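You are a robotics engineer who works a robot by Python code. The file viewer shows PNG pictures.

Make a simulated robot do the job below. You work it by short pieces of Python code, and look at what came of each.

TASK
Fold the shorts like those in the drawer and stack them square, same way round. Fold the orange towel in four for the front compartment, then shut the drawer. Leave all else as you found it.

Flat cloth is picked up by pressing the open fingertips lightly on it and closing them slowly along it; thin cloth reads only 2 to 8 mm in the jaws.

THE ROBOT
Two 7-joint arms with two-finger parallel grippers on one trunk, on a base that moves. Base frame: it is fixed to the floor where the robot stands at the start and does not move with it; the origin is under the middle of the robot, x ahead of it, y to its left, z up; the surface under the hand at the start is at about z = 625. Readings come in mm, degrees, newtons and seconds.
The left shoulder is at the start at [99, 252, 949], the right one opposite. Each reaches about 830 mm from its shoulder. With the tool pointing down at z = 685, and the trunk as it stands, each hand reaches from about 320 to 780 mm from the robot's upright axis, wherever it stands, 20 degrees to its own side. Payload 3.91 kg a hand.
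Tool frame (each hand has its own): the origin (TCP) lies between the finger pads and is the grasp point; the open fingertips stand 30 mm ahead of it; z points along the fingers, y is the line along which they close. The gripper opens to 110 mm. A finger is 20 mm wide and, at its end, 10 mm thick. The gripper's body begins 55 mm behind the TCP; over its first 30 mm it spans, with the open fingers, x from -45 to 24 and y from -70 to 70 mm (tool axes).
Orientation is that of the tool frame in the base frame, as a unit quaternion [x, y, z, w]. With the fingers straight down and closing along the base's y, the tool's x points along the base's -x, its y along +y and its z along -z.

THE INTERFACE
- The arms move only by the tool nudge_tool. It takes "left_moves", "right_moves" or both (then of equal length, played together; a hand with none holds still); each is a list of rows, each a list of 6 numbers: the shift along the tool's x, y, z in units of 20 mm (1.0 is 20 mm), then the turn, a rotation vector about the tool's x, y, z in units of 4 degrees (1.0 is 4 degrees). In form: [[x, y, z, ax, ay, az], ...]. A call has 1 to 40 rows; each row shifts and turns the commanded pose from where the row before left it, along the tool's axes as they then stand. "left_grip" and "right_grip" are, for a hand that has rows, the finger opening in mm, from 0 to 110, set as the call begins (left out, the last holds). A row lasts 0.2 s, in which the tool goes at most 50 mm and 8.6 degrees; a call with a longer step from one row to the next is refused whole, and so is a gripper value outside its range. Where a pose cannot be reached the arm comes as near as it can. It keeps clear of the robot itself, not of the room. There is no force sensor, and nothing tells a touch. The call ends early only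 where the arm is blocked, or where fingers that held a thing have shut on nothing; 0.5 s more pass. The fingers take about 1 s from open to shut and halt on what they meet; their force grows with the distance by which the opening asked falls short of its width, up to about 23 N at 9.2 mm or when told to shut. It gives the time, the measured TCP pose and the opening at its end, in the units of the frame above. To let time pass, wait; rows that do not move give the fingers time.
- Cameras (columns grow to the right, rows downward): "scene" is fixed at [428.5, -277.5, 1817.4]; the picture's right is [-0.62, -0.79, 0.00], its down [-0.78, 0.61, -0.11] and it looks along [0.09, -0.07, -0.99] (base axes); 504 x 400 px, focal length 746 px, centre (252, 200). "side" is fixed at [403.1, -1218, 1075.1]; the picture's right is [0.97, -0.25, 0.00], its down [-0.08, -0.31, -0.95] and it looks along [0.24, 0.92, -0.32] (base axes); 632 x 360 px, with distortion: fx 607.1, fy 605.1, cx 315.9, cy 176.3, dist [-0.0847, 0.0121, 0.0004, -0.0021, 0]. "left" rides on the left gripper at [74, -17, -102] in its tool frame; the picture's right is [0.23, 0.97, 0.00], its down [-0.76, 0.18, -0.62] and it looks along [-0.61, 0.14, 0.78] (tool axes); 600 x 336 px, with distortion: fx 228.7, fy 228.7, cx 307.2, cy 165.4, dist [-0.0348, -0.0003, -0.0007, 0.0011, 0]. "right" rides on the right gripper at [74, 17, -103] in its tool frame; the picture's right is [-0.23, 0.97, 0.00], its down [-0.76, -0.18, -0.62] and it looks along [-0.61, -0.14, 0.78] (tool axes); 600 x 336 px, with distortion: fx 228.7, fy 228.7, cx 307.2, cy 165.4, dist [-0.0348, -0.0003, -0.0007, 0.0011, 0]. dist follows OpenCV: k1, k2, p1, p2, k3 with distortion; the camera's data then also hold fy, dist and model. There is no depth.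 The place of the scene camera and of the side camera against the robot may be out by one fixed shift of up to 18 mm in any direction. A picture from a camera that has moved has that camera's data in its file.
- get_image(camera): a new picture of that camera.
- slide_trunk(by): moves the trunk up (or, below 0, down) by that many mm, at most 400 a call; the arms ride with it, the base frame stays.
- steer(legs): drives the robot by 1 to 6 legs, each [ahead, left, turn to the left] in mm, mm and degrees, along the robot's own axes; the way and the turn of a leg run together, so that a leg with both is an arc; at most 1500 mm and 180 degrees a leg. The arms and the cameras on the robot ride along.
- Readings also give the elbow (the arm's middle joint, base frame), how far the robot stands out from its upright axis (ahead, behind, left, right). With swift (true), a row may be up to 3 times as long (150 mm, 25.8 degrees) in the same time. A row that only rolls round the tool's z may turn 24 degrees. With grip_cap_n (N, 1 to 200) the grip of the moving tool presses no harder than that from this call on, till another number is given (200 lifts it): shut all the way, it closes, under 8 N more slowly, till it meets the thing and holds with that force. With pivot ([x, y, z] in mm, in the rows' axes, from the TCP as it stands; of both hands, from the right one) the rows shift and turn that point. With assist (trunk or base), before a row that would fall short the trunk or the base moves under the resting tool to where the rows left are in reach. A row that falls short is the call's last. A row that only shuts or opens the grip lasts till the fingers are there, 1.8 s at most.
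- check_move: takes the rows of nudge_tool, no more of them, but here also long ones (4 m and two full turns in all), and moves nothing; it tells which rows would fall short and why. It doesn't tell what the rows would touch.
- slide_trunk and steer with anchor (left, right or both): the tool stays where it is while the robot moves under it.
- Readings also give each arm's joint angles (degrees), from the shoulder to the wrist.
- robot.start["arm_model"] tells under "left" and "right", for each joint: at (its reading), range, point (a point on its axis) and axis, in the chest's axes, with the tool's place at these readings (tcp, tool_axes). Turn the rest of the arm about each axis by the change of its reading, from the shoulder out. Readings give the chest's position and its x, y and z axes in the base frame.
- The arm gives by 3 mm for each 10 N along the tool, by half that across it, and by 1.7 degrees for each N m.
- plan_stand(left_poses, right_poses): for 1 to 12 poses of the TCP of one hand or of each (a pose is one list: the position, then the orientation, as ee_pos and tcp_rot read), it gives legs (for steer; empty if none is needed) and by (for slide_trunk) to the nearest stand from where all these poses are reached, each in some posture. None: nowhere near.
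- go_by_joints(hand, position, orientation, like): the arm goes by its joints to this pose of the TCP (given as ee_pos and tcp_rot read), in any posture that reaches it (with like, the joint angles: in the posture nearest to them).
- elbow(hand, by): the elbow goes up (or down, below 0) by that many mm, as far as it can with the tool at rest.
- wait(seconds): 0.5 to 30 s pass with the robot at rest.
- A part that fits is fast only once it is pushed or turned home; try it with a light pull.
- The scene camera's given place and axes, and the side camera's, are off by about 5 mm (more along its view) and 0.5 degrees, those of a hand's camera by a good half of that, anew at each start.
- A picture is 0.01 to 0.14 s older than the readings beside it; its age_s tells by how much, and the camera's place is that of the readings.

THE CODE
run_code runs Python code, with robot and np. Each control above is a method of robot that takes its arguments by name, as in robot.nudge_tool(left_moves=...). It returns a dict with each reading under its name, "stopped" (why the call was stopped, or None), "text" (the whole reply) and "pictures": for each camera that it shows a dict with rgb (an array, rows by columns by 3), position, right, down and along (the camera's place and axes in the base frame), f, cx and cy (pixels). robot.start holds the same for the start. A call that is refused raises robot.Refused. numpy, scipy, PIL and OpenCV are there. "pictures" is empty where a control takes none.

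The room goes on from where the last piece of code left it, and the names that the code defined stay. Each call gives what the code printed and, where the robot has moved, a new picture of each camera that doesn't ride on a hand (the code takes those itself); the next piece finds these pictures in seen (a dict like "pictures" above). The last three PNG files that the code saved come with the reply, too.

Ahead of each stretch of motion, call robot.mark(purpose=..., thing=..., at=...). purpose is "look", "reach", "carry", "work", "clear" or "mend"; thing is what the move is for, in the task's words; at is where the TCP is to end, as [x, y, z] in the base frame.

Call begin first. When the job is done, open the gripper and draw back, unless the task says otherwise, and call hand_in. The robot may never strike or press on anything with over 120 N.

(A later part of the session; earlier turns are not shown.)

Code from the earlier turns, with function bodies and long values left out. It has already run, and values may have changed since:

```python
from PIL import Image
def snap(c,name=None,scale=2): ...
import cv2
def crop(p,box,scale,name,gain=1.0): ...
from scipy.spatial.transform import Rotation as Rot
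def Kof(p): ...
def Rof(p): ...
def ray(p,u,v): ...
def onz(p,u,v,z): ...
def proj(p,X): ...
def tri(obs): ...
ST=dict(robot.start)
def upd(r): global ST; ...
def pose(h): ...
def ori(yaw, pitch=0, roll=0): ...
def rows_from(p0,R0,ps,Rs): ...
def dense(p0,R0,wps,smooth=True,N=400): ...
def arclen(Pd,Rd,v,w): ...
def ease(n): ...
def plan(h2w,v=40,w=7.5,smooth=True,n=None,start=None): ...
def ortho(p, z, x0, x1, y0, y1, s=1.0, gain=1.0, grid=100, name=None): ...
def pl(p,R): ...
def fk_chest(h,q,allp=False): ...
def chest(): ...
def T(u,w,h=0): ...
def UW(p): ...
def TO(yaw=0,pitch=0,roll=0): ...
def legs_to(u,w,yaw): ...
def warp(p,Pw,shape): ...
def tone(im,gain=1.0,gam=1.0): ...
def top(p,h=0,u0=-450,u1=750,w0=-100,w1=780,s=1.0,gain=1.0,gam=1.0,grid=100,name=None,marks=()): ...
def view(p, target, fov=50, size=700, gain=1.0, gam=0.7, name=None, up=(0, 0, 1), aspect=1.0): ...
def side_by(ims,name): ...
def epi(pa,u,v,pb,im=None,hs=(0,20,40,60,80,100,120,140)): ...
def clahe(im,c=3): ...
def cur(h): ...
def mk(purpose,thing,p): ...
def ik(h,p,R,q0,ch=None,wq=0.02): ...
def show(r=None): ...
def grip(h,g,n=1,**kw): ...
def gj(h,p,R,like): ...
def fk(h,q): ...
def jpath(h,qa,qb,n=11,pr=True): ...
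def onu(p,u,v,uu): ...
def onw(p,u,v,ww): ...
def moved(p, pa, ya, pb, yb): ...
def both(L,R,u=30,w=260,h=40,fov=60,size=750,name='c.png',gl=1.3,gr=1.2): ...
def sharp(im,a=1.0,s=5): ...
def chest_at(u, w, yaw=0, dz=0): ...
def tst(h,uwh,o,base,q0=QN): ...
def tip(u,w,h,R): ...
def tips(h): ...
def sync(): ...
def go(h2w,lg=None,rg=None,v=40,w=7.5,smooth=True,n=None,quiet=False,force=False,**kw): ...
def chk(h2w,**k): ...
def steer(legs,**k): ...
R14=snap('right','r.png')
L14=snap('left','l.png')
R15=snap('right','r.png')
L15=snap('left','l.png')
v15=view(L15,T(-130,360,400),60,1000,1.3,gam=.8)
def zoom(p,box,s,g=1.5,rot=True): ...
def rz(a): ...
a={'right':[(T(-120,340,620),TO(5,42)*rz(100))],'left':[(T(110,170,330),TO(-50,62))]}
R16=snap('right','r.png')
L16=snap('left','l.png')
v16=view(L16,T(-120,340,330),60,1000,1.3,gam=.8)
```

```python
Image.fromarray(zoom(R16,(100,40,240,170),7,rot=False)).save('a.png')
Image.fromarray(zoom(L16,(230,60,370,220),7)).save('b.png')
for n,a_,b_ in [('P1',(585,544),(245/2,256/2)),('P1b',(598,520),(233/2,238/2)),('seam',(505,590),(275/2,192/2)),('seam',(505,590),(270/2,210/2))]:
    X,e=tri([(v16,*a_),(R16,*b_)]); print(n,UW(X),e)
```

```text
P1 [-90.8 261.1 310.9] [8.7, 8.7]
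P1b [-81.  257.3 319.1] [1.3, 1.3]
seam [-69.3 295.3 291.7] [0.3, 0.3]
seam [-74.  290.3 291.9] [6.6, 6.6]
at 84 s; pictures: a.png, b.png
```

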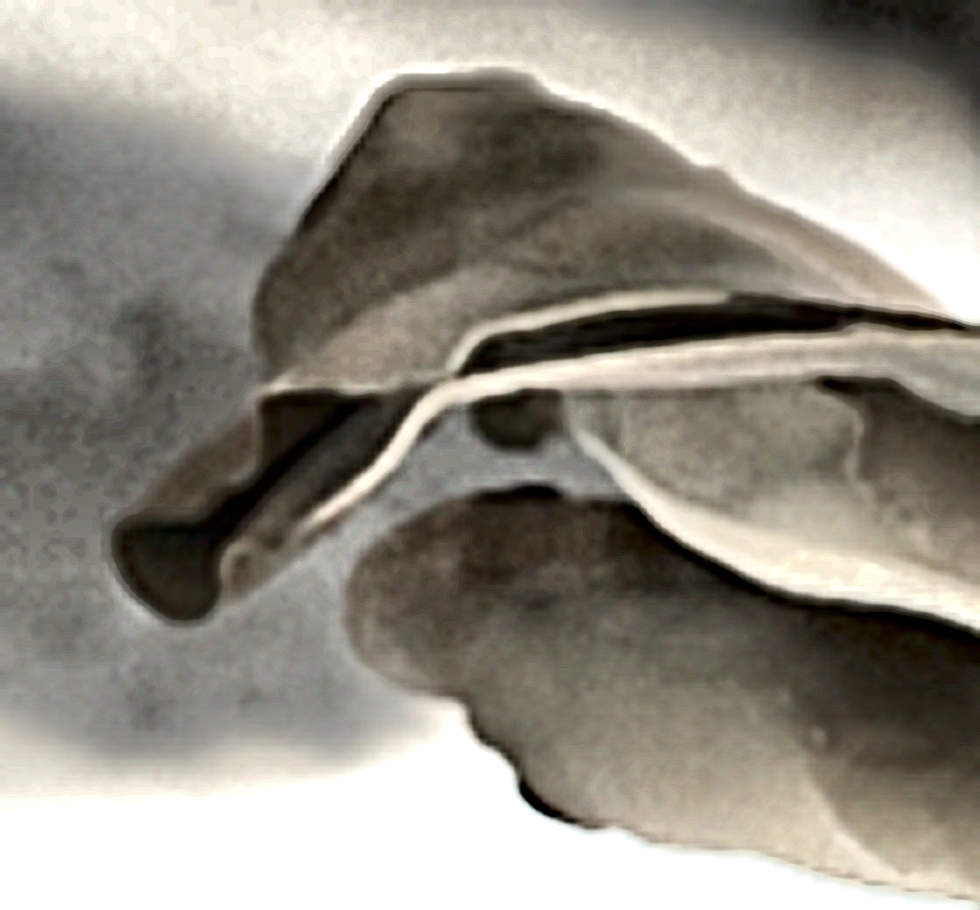

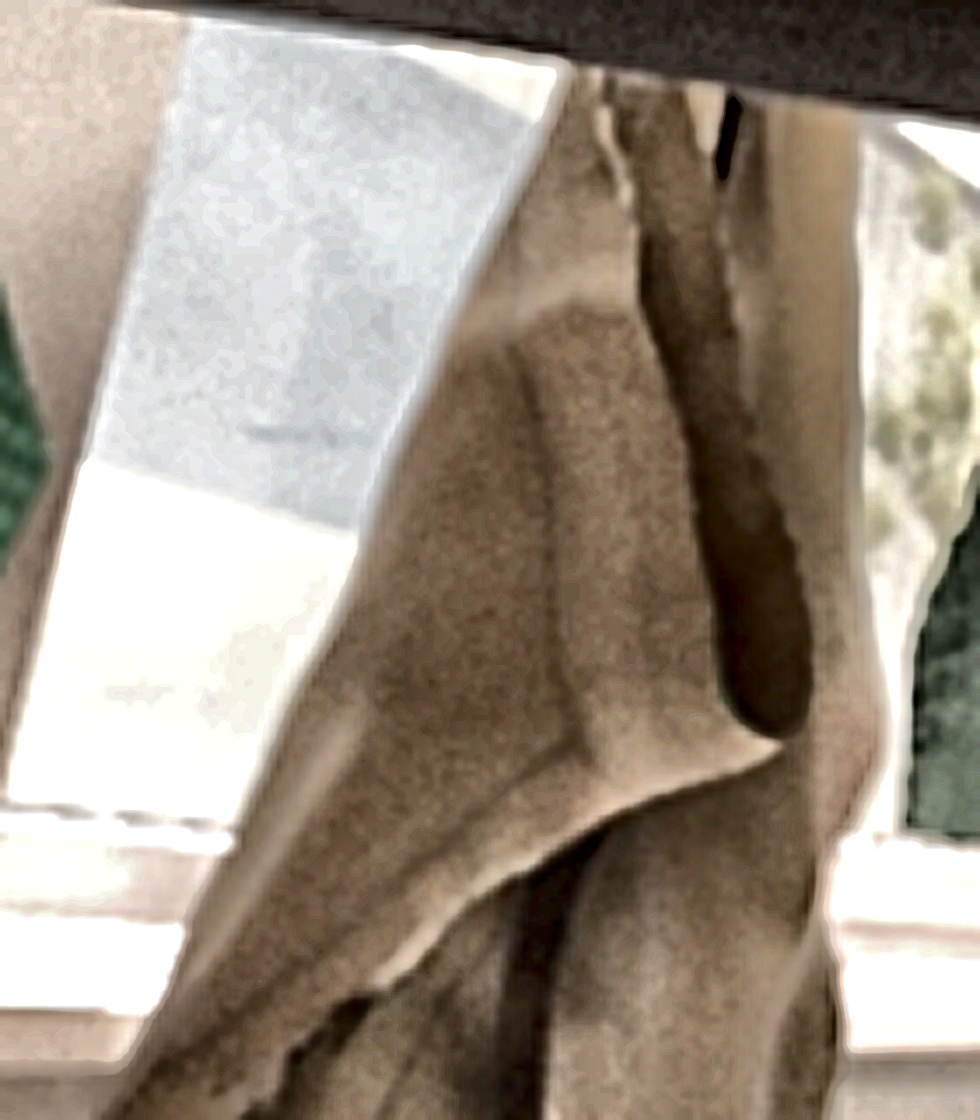

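```python
a={'right':[(T(-50,350,620),TO(5,42)*rz(112))],'left':[(T(15,190,362),TO(-10,68))]}
mk('reach','left waist corner of the shorts',T(0,283,325))
go(a,v=25,w=6.5,lg=70)
R17=snap('right','r.png');L17=snap('left','l.png')
v17=view(L17,T(0,275,330),60,1000,1.3,gam=.8); Image.fromarray(clahe(v17['rgb'],2)).save('c.png')
```

```text
Traceback (most recent call last):
  File "code43", line 4, in <module>
    go(a,v=25,w=6.5,lg=70)
    ~~^^^^^^^^^^^^^^^^^^^^
  File "code35", line 10, in go
    if 'every row is in reach' not in c['text'] or 'short' in c['text']: raise RuntimeError(c['text'])
                                                                         ^^^^^^^^^^^^^^^^^^^^^^^^^^^^^
RuntimeError: left hand would fall short: row 3, 4 (row 3: joint 4 at its end (1 is at the shoulder); short by 15.0 mm and 6.0 degrees; another posture of the arm reaches the last pose; with assist the robot looks for a place from which the rows are in reach)
at 84 s; pictures: scene, side
```

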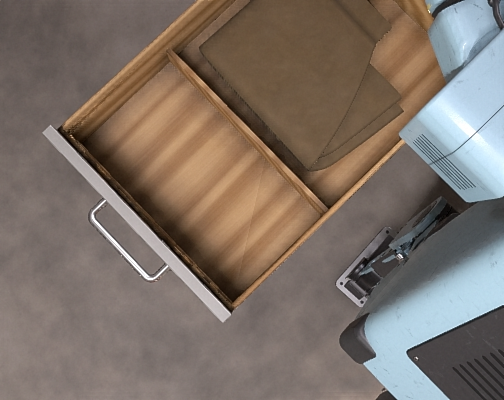

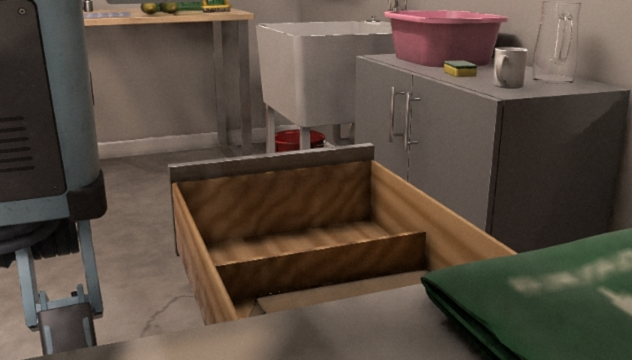

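```python
a={'left':[(T(30,185,345),TO(-38,64)),(T(-52,185,360),TO(-15,66))]}
mk('reach','left waist corner of the shorts',T(-76,275,325))
go(a,v=30,w=6.5,lg=70)
R17=snap('right','r.png');L17=snap('left','l.png')
v17=view(L17,T(-76,270,330),60,1000,1.3,gam=.8); Image.fromarray(clahe(v17['rgb'],2)).save('c.png')
```

```text
left uwh [-52.4 184.5 360.4] z [-0.24, 0.88, -0.41] y [0.97, 0.26, -0.0] grip 69.8 q [130.0, 12.0, -82.0, 128.0, 43.0, -100.0, 94.0] elb [280.4 128.  428. ]
right uwh [-120.6  340.8  620.2] z [0.06, 0.66, -0.75] y [-0.11, 0.75, 0.66] grip 6.0 q [149.0, 9.0, -59.0, 54.0, 67.0, -106.0, 136.0] elb [-293.8   81.7  536. ]
t 86.4 base [ -14.4 -252. ] 0.1 trunk [-408.0, 106.0] stopped None
off cmd {'left': [-0.4, -0.5, 0.4]}
at 87 s; pictures: scene, side, r.png, l.png, c.png
```

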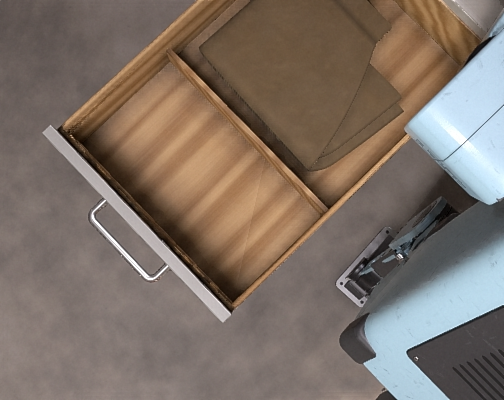

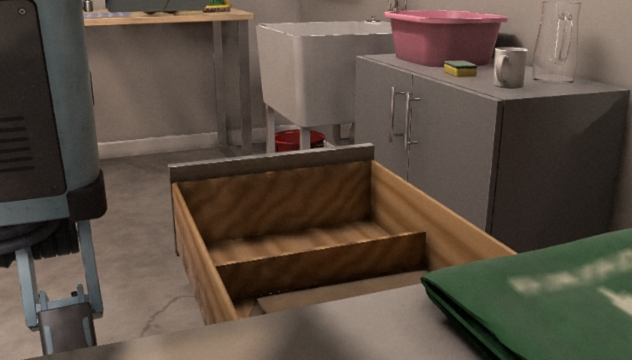

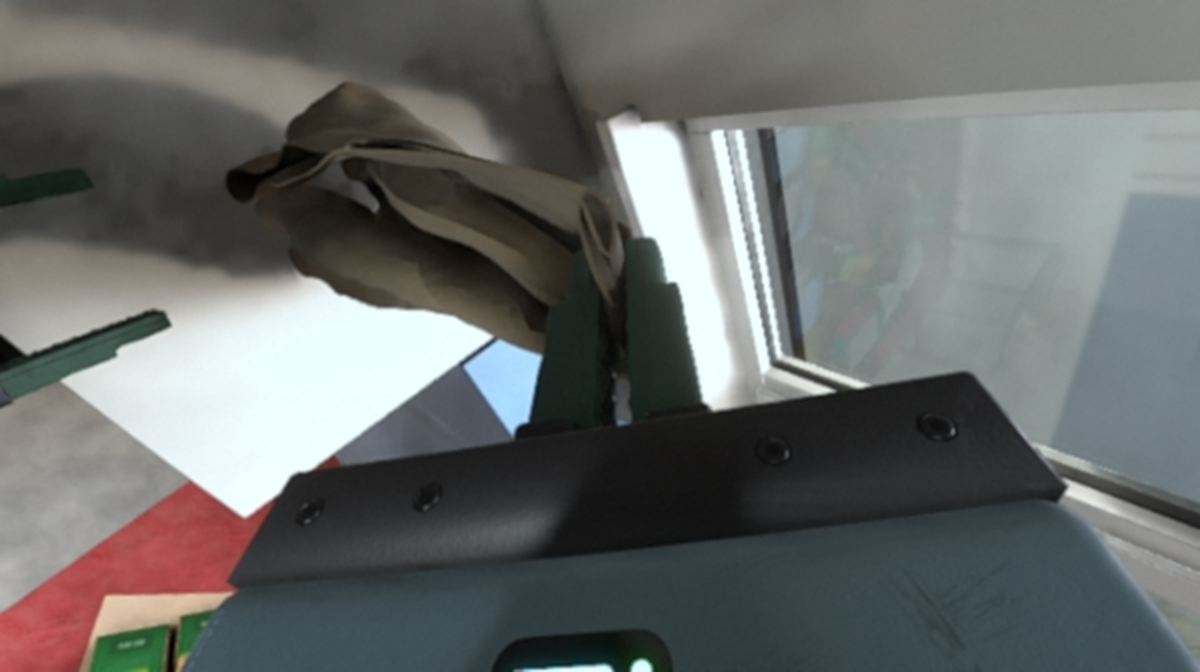

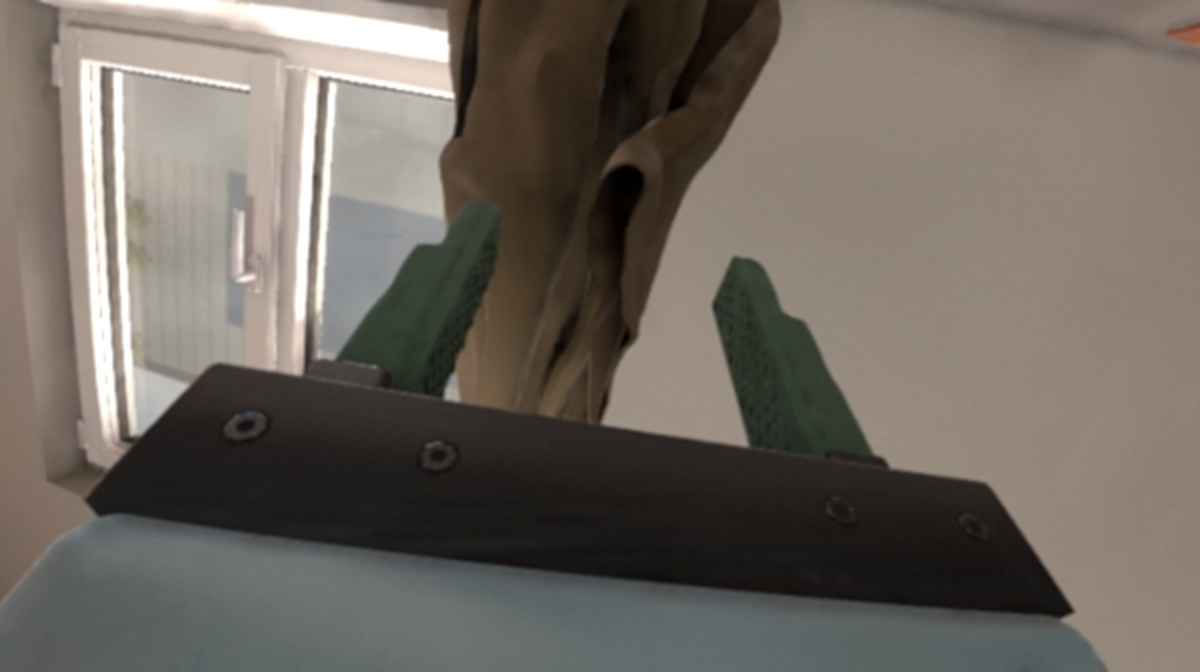

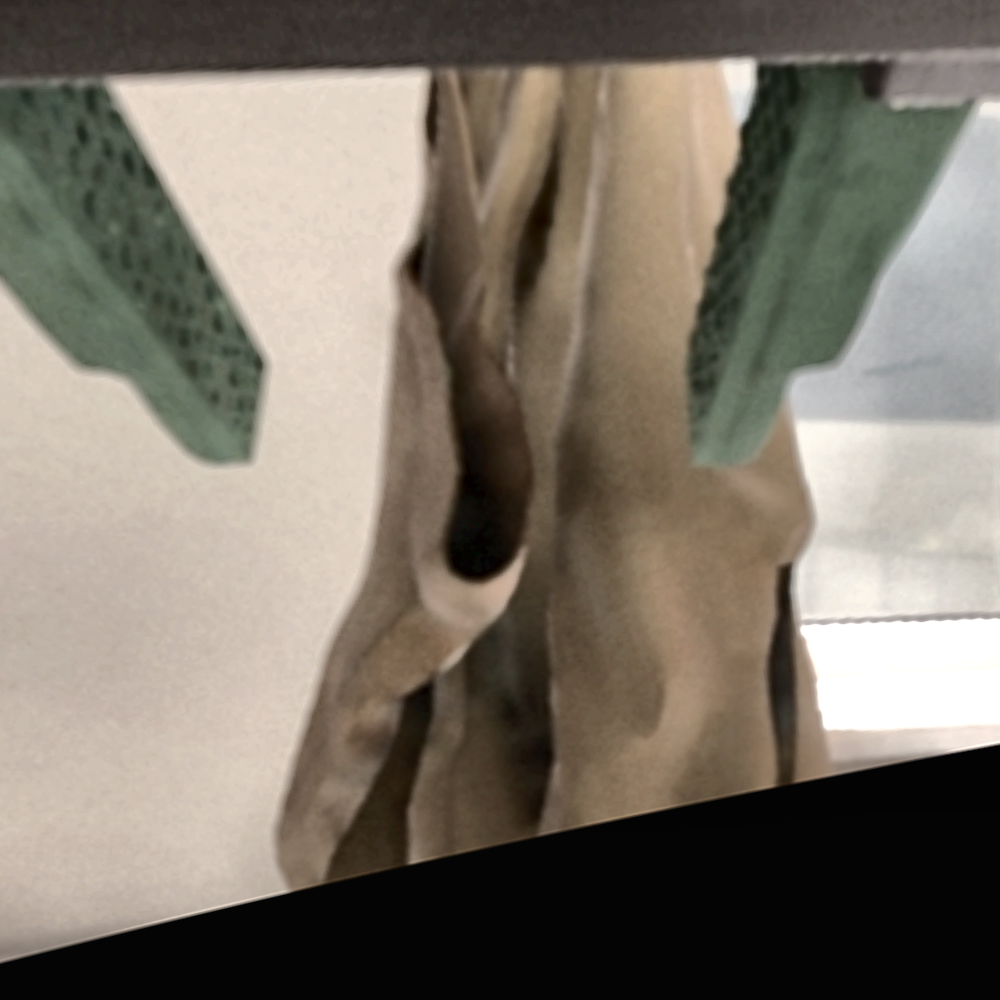

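```python
R18=snap('right','r.png');L18=snap('left','l.png')
p,R=pose('left')
for s in(-1,1): print(proj(R18,[p+R.apply([-10,s*35,30]),p+R.apply([-10,s*45,30])])*2, proj(L18,[p+R.apply([10,s*35,30]),p+R.apply([-10,s*35,30])])*2)
X,e=tri([(L17,624/2,166/2),(R17,232/2,188/2)]); print(UW(X),e)
print(np.abs(L18['rgb'].astype(float)-L17['rgb']).mean(),ST['time'])
```

```text
[[161.2 307.5]
 [170.  322.9]] [[508.2 211.5]
 [503.  266.7]]
[[ 94.5 186.3]
 [ 84.3 167. ]] [[723.4 256.9]
 [702.5 305.4]]
[-64.  273.9 311.1] [8.9, 8.9]
9.121208664021164 86.4
at 90 s; pictures: r.png, l.png
```

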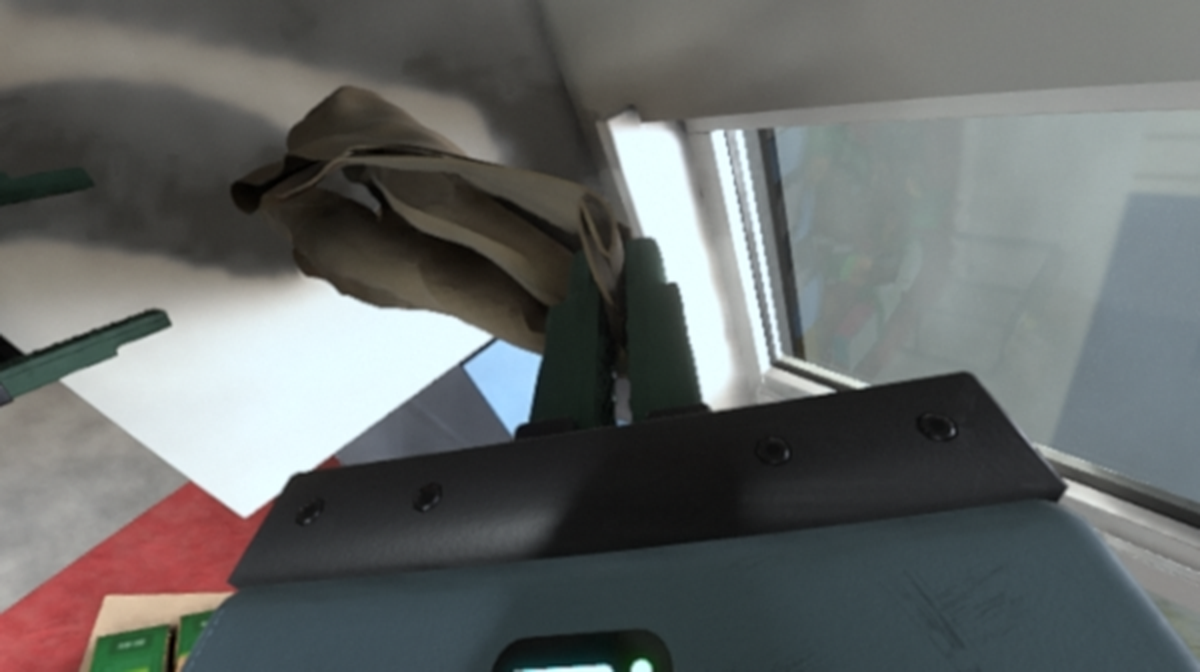

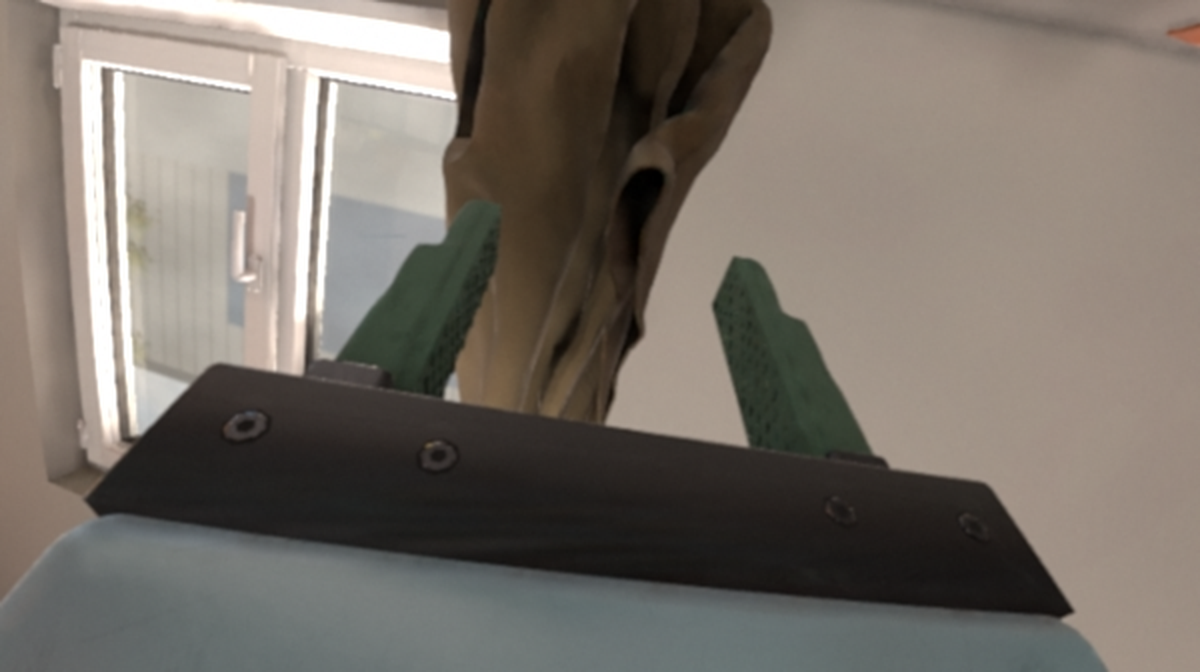

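```python
mk('reach','left waist corner of the shorts',T(-62,287,322))
go({'left':[(T(-62,287,322),TO(-5,68))]},v=28,lg=64)
L19=snap('left','a.png')
grip('left',0)
R19=snap('right','r.png');L19=snap('left','l.png')
```

```text
left uwh [-61.8 286.9 322.2] z [-0.08, 0.92, -0.37] y [1.0, 0.09, -0.0] grip 63.8 q [126.0, 9.0, -91.0, 110.0, 32.0, -94.0, 94.0] elb [261.7 135.8 401. ]
right uwh [-120.4  340.5  620.4] z [0.06, 0.66, -0.75] y [-0.11, 0.75, 0.66] grip 6.0 q [150.0, 10.0, -61.0, 54.0, 69.0, -105.0, 136.0] elb [-295.7   79.5  537.8]
t 91.2 base [ -14.4 -252. ] 0.1 trunk [-408.0, 106.0] stopped None
off cmd {'left': [0.2, -0.1, 0.2]}
grip [3.5] None
at 93 s; pictures: scene, side, a.png, r.png, l.png
```

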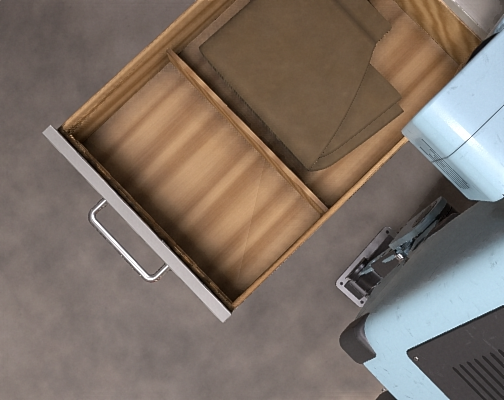

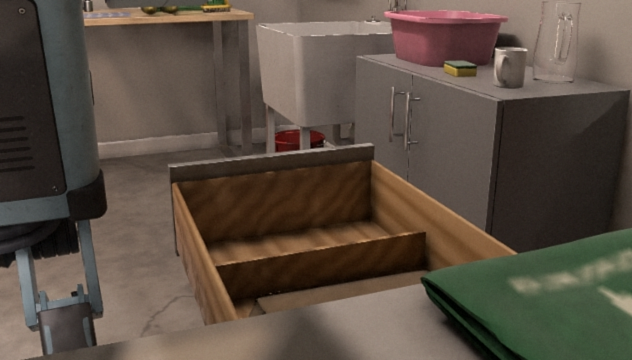

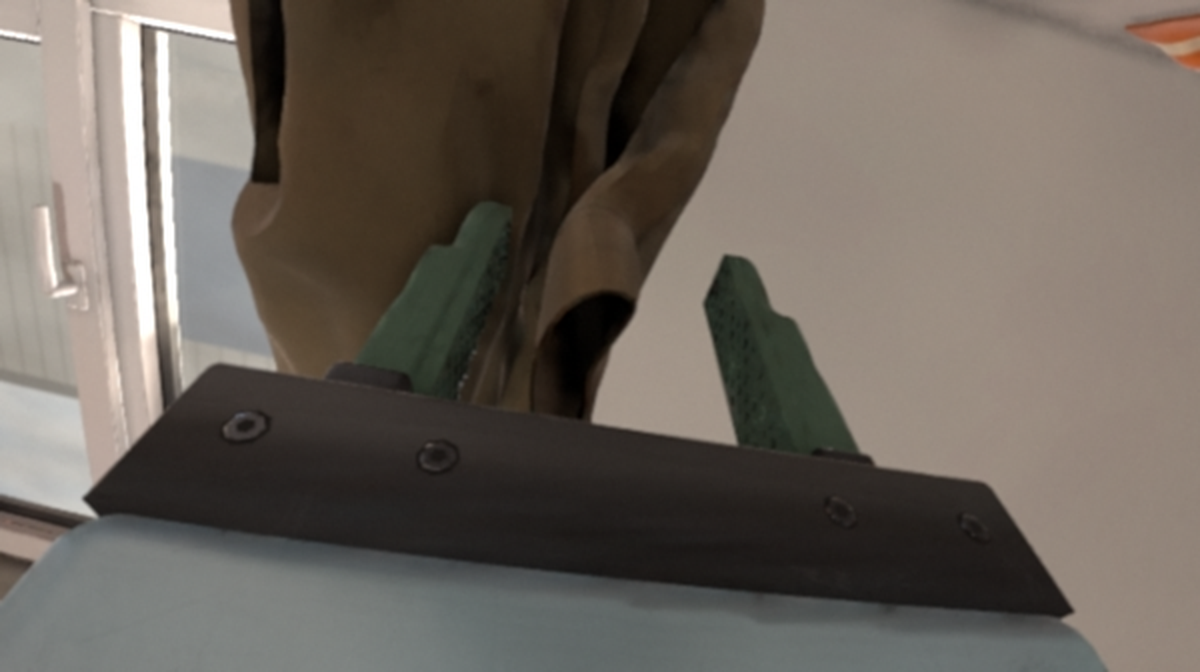

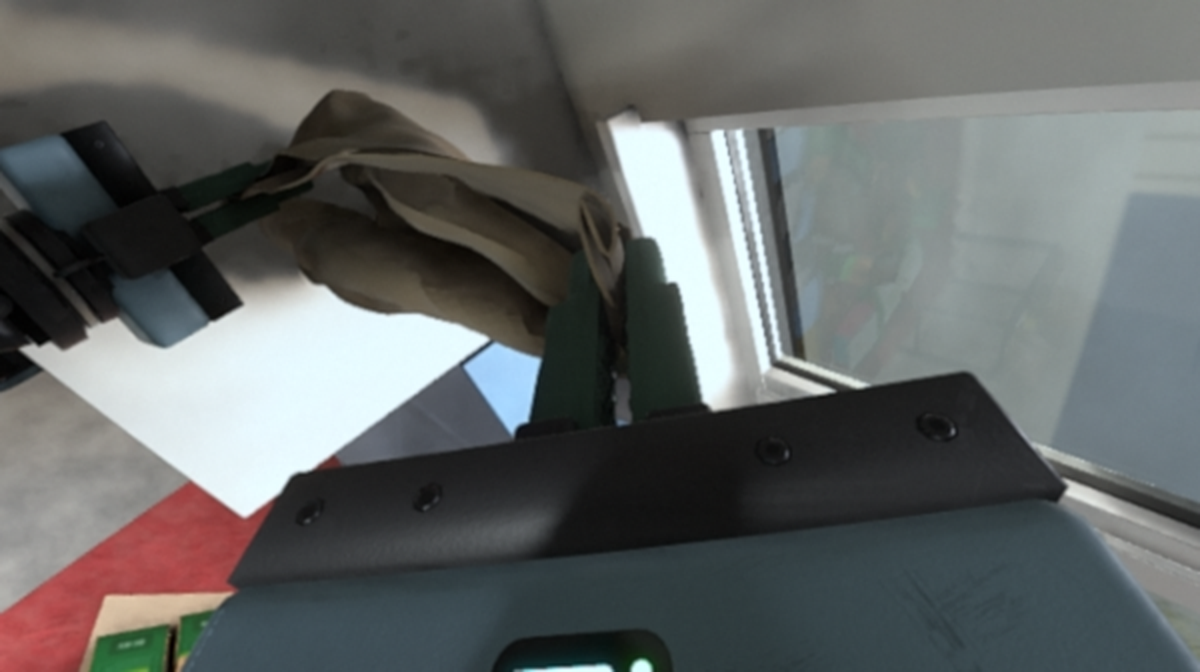

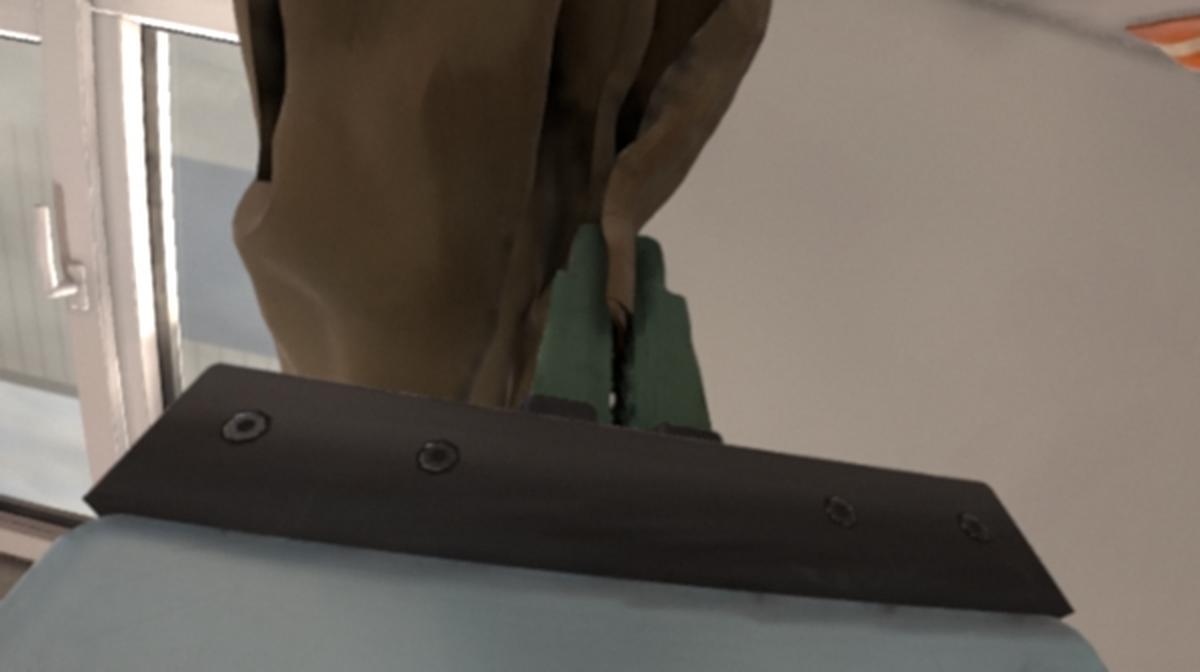

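```python
print(tips('left'),tips('right'),np.linalg.norm(tips('left')-tips('right')))
RL=TO(0,50)*rz(90); RR=TO(0,50)
a={'left':[tip(70,350,400,TO(-3,60)*rz(40)),tip(148,420,560,RL)],'right':[tip(-135,390,595,TO(3,45)*rz(55)),tip(-145,420,560,RR)]}
mk('work','shorts',a['left'][-1][0])
go(a,v=28,w=6.5)
R20=snap('right','r.png');L20=snap('left','l.png')
```

```text
[-64.2 315.  310.8] [-118.7  360.7  597.8] 295.6795190504073
left uwh [146.3 397.4 579. ] z [-0.0, 0.77, -0.64] y [-0.0, 0.64, 0.77] grip 3.5 q [154.0, 21.0, -89.0, 63.0, 82.0, -82.0, -48.0] elb [329.9  58.5 543.1]
right uwh [-144.   397.1  579.9] z [-0.0, 0.77, -0.64] y [1.0, 0.0, -0.0] grip 6.0 q [146.0, 16.0, -72.0, 61.0, 68.0, -91.0, 42.0] elb [-328.8   89.3  516. ]
t 96.7 base [ -14.4 -252. ] 0.1 trunk [-408.0, 106.0] stopped None
off cmd {'left': [-1.7, 0.4, -0.3], 'right': [1.0, 0.1, 0.6]}
at 97 s; pictures: scene, side, r.png, l.png
```

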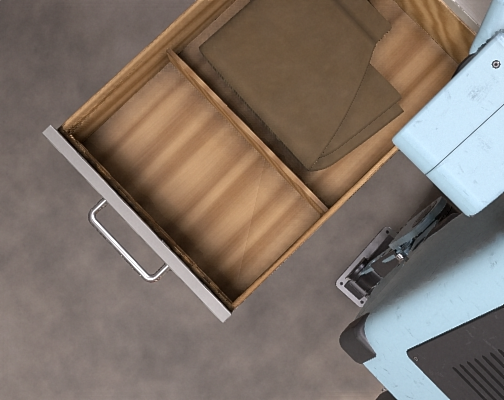

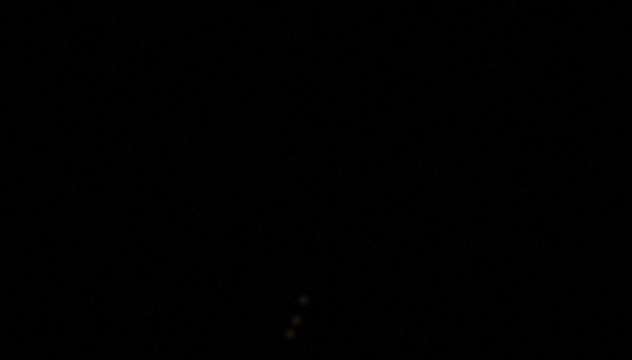

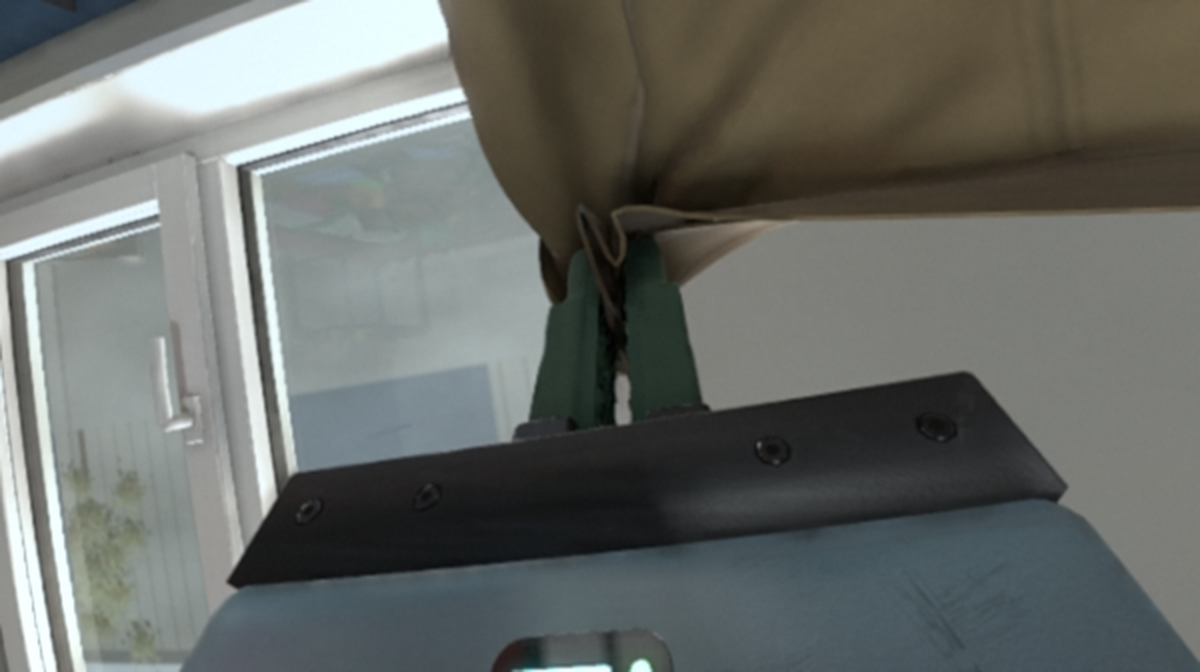

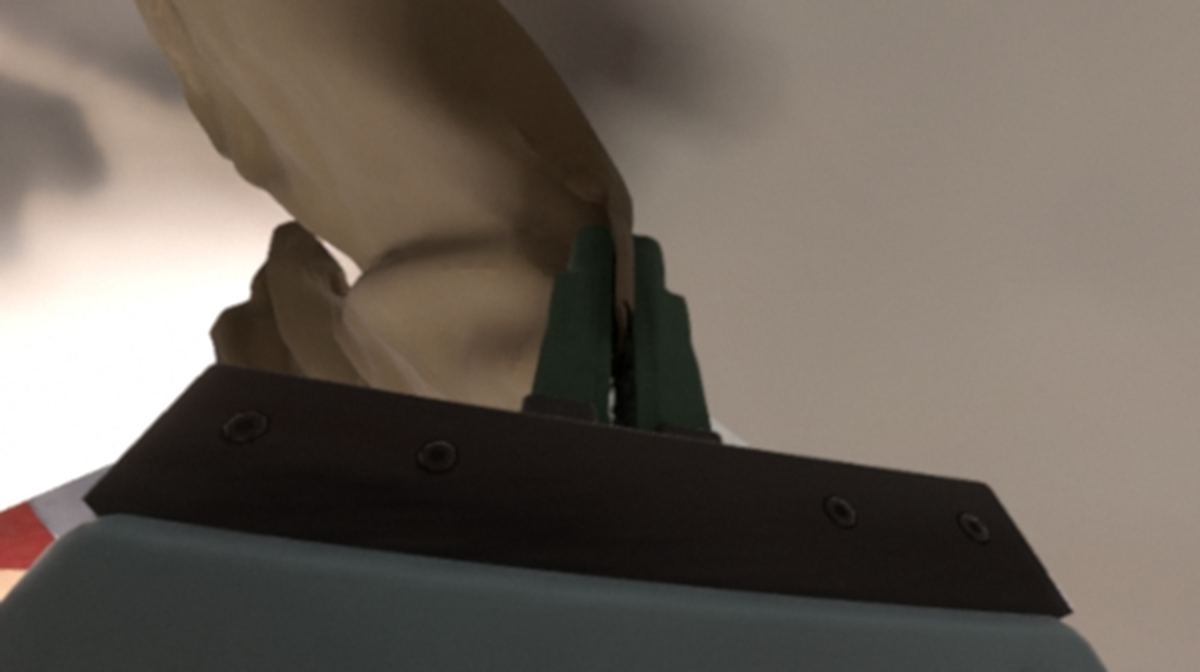

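```python
def two(path,ul,ur):
    return {'left':[tip(ul,w,h,TO(0,p)*rz(90)) for w,h,p in path],'right':[tip(ur,w,h,TO(0,p)) for w,h,p in path]}
path=[(520,535,60),(580,470,66),(500,385,60),(310,215,48),(150,70,35),(105,28,28)]
a=two(path,144,-143)
chk(a,v=30)
mk('work','shorts',a['left'][-1][0])
go(a,v=30,w=6.5)
R21=snap('right','r.png');L21=snap('left','l.png')
```

```text
29 rows: left hand would fall short: row 27, 29 (row 27: joint 4 at its end (1 is at the shoulder); short by 31.0 mm and 3.0 degrees; the last pose is in reach with the trunk moved by 50.0 mm; with assist the robot looks for a place from which the rows are in reach)
Traceback (most recent call last):
  File "code48", line 8, in <module>
    go(a,v=30,w=6.5)
    ~~^^^^^^^^^^^^^^
  File "code35", line 10, in go
    if 'every row is in reach' not in c['text'] or 'short' in c['text']: raise RuntimeError(c['text'])
                                                                         ^^^^^^^^^^^^^^^^^^^^^^^^^^^^^
RuntimeError: left hand would fall short: row 27, 29 (row 27: joint 4 at its end (1 is at the shoulder); short by 31.0 mm and 3.0 degrees; the last pose is in reach with the trunk moved by 50.0 mm; with assist the robot looks for a place from which the rows are in reach)
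at 100 s; pictures: scene, side
```

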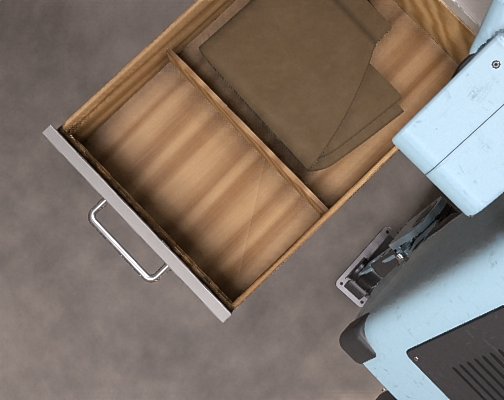

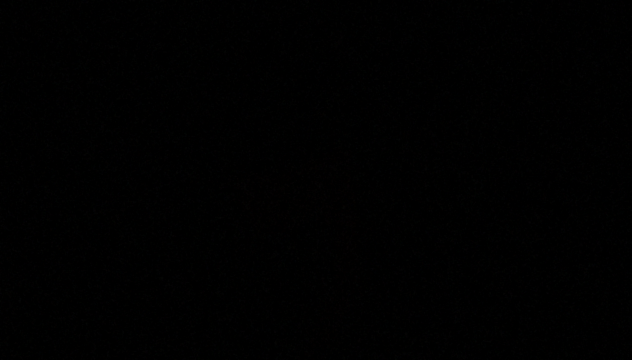

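```python
path=[(520,535,60),(580,470,66),(500,385,60),(310,215,45),(165,75,22),(125,25,14)]
a=two(path,144,-143)
mk('work','shorts',a['left'][-1][0])
go(a,v=30,w=6.5)
R21=snap('right','r.png');L21=snap('left','l.png')
```

```text
left uwh [144.  118.5  53.5] z [0.0, 0.24, -0.97] y [-0.0, 0.97, 0.24] grip 3.5 q [117.0, 41.0, -114.0, 136.0, 59.0, -75.0, 10.0] elb [436.7  76.6 336. ]
right uwh [-142.7  117.5   55.2] z [-0.0, 0.24, -0.97] y [1.0, 0.0, -0.0] grip 6.0 q [99.0, 39.0, -95.0, 134.0, 56.0, -90.0, 97.0] elb [-449.9   76.6  259. ]
t 106.3 base [ -14.4 -252. ] 0.1 trunk [-408.0, 106.0] stopped None
off cmd {'left': [-0.0, 0.7, -0.6], 'right': [0.3, -0.3, 1.1]}
at 106 s; pictures: scene, side, r.png, l.png
```

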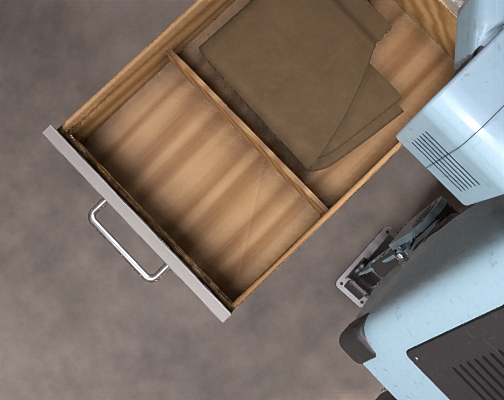

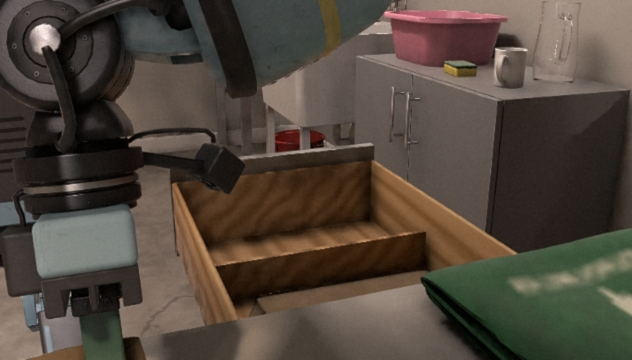

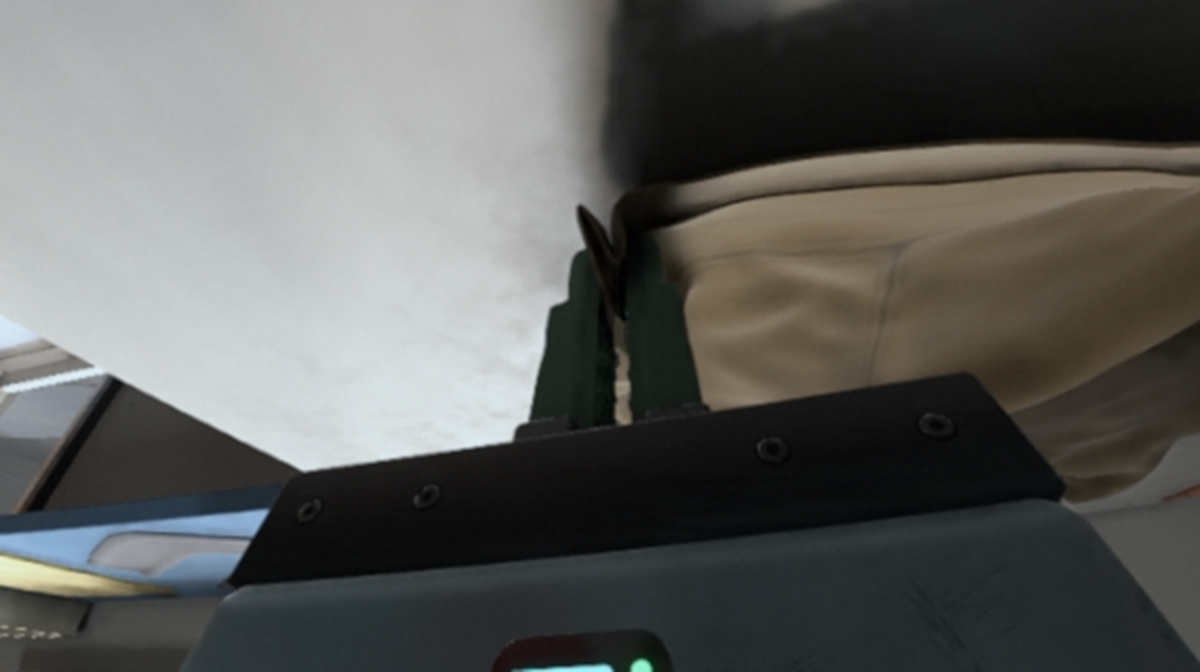

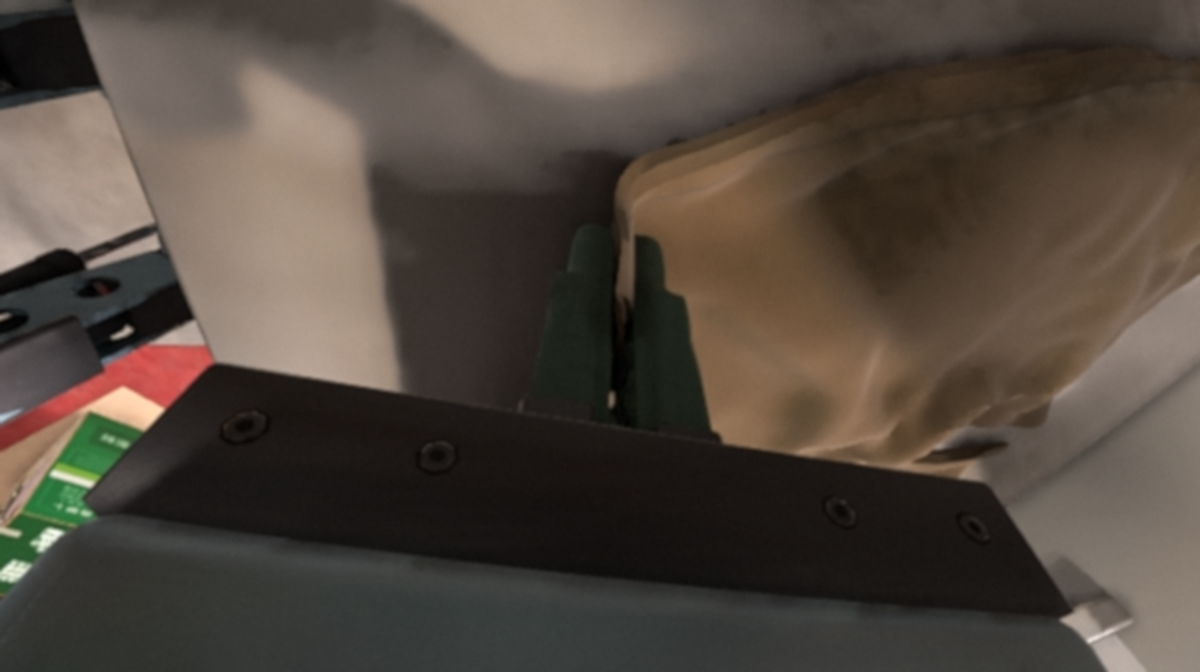

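```python
mk('clear','shorts',T(130,190,400))
go({'left':[tip(146,108,18,TO(0,12)*rz(90))],'right':[tip(-146,112,14,TO(0,12))]},lg=60,rg=60,n=4,quiet=True)
go({'left':[(T(150,95,130),TO(0,8)*rz(85)),(T(150,200,400),TO(-12,16))],'right':[(T(-150,100,130),TO(0,10)),(T(-150,200,400),TO(12,16))]},lg=110,rg=110)
R22=snap('right','r.png');L22=snap('left','l.png')
side_by([top(L22,5,-420,420,0,760,.9,gam=.75),top(R22,5,-420,420,0,760,.9,gam=.8)],'c.png')
```

```text
left uwh [150.1 200.4 400.8] z [-0.05, 0.27, -0.96] y [0.98, 0.21, 0.0] grip 110.0 q [152.0, 41.0, -91.0, 108.0, 110.0, -94.0, 56.0] elb [432.6  26.9 503. ]
right uwh [-150.   201.3  400.6] z [0.05, 0.27, -0.96] y [0.98, -0.21, -0.0] grip 110.0 q [141.0, 36.0, -78.0, 107.0, 104.0, -102.0, 63.0] elb [-436.1   68.1  472. ]
t 110.6 base [ -14.4 -252. ] 0.1 trunk [-408.0, 106.0] stopped None
off cmd {'left': [0.1, 0.4, 0.8], 'right': [-0.0, 1.3, 0.6]}
at 111 s; pictures: scene, side, r.png, l.png, c.png
```

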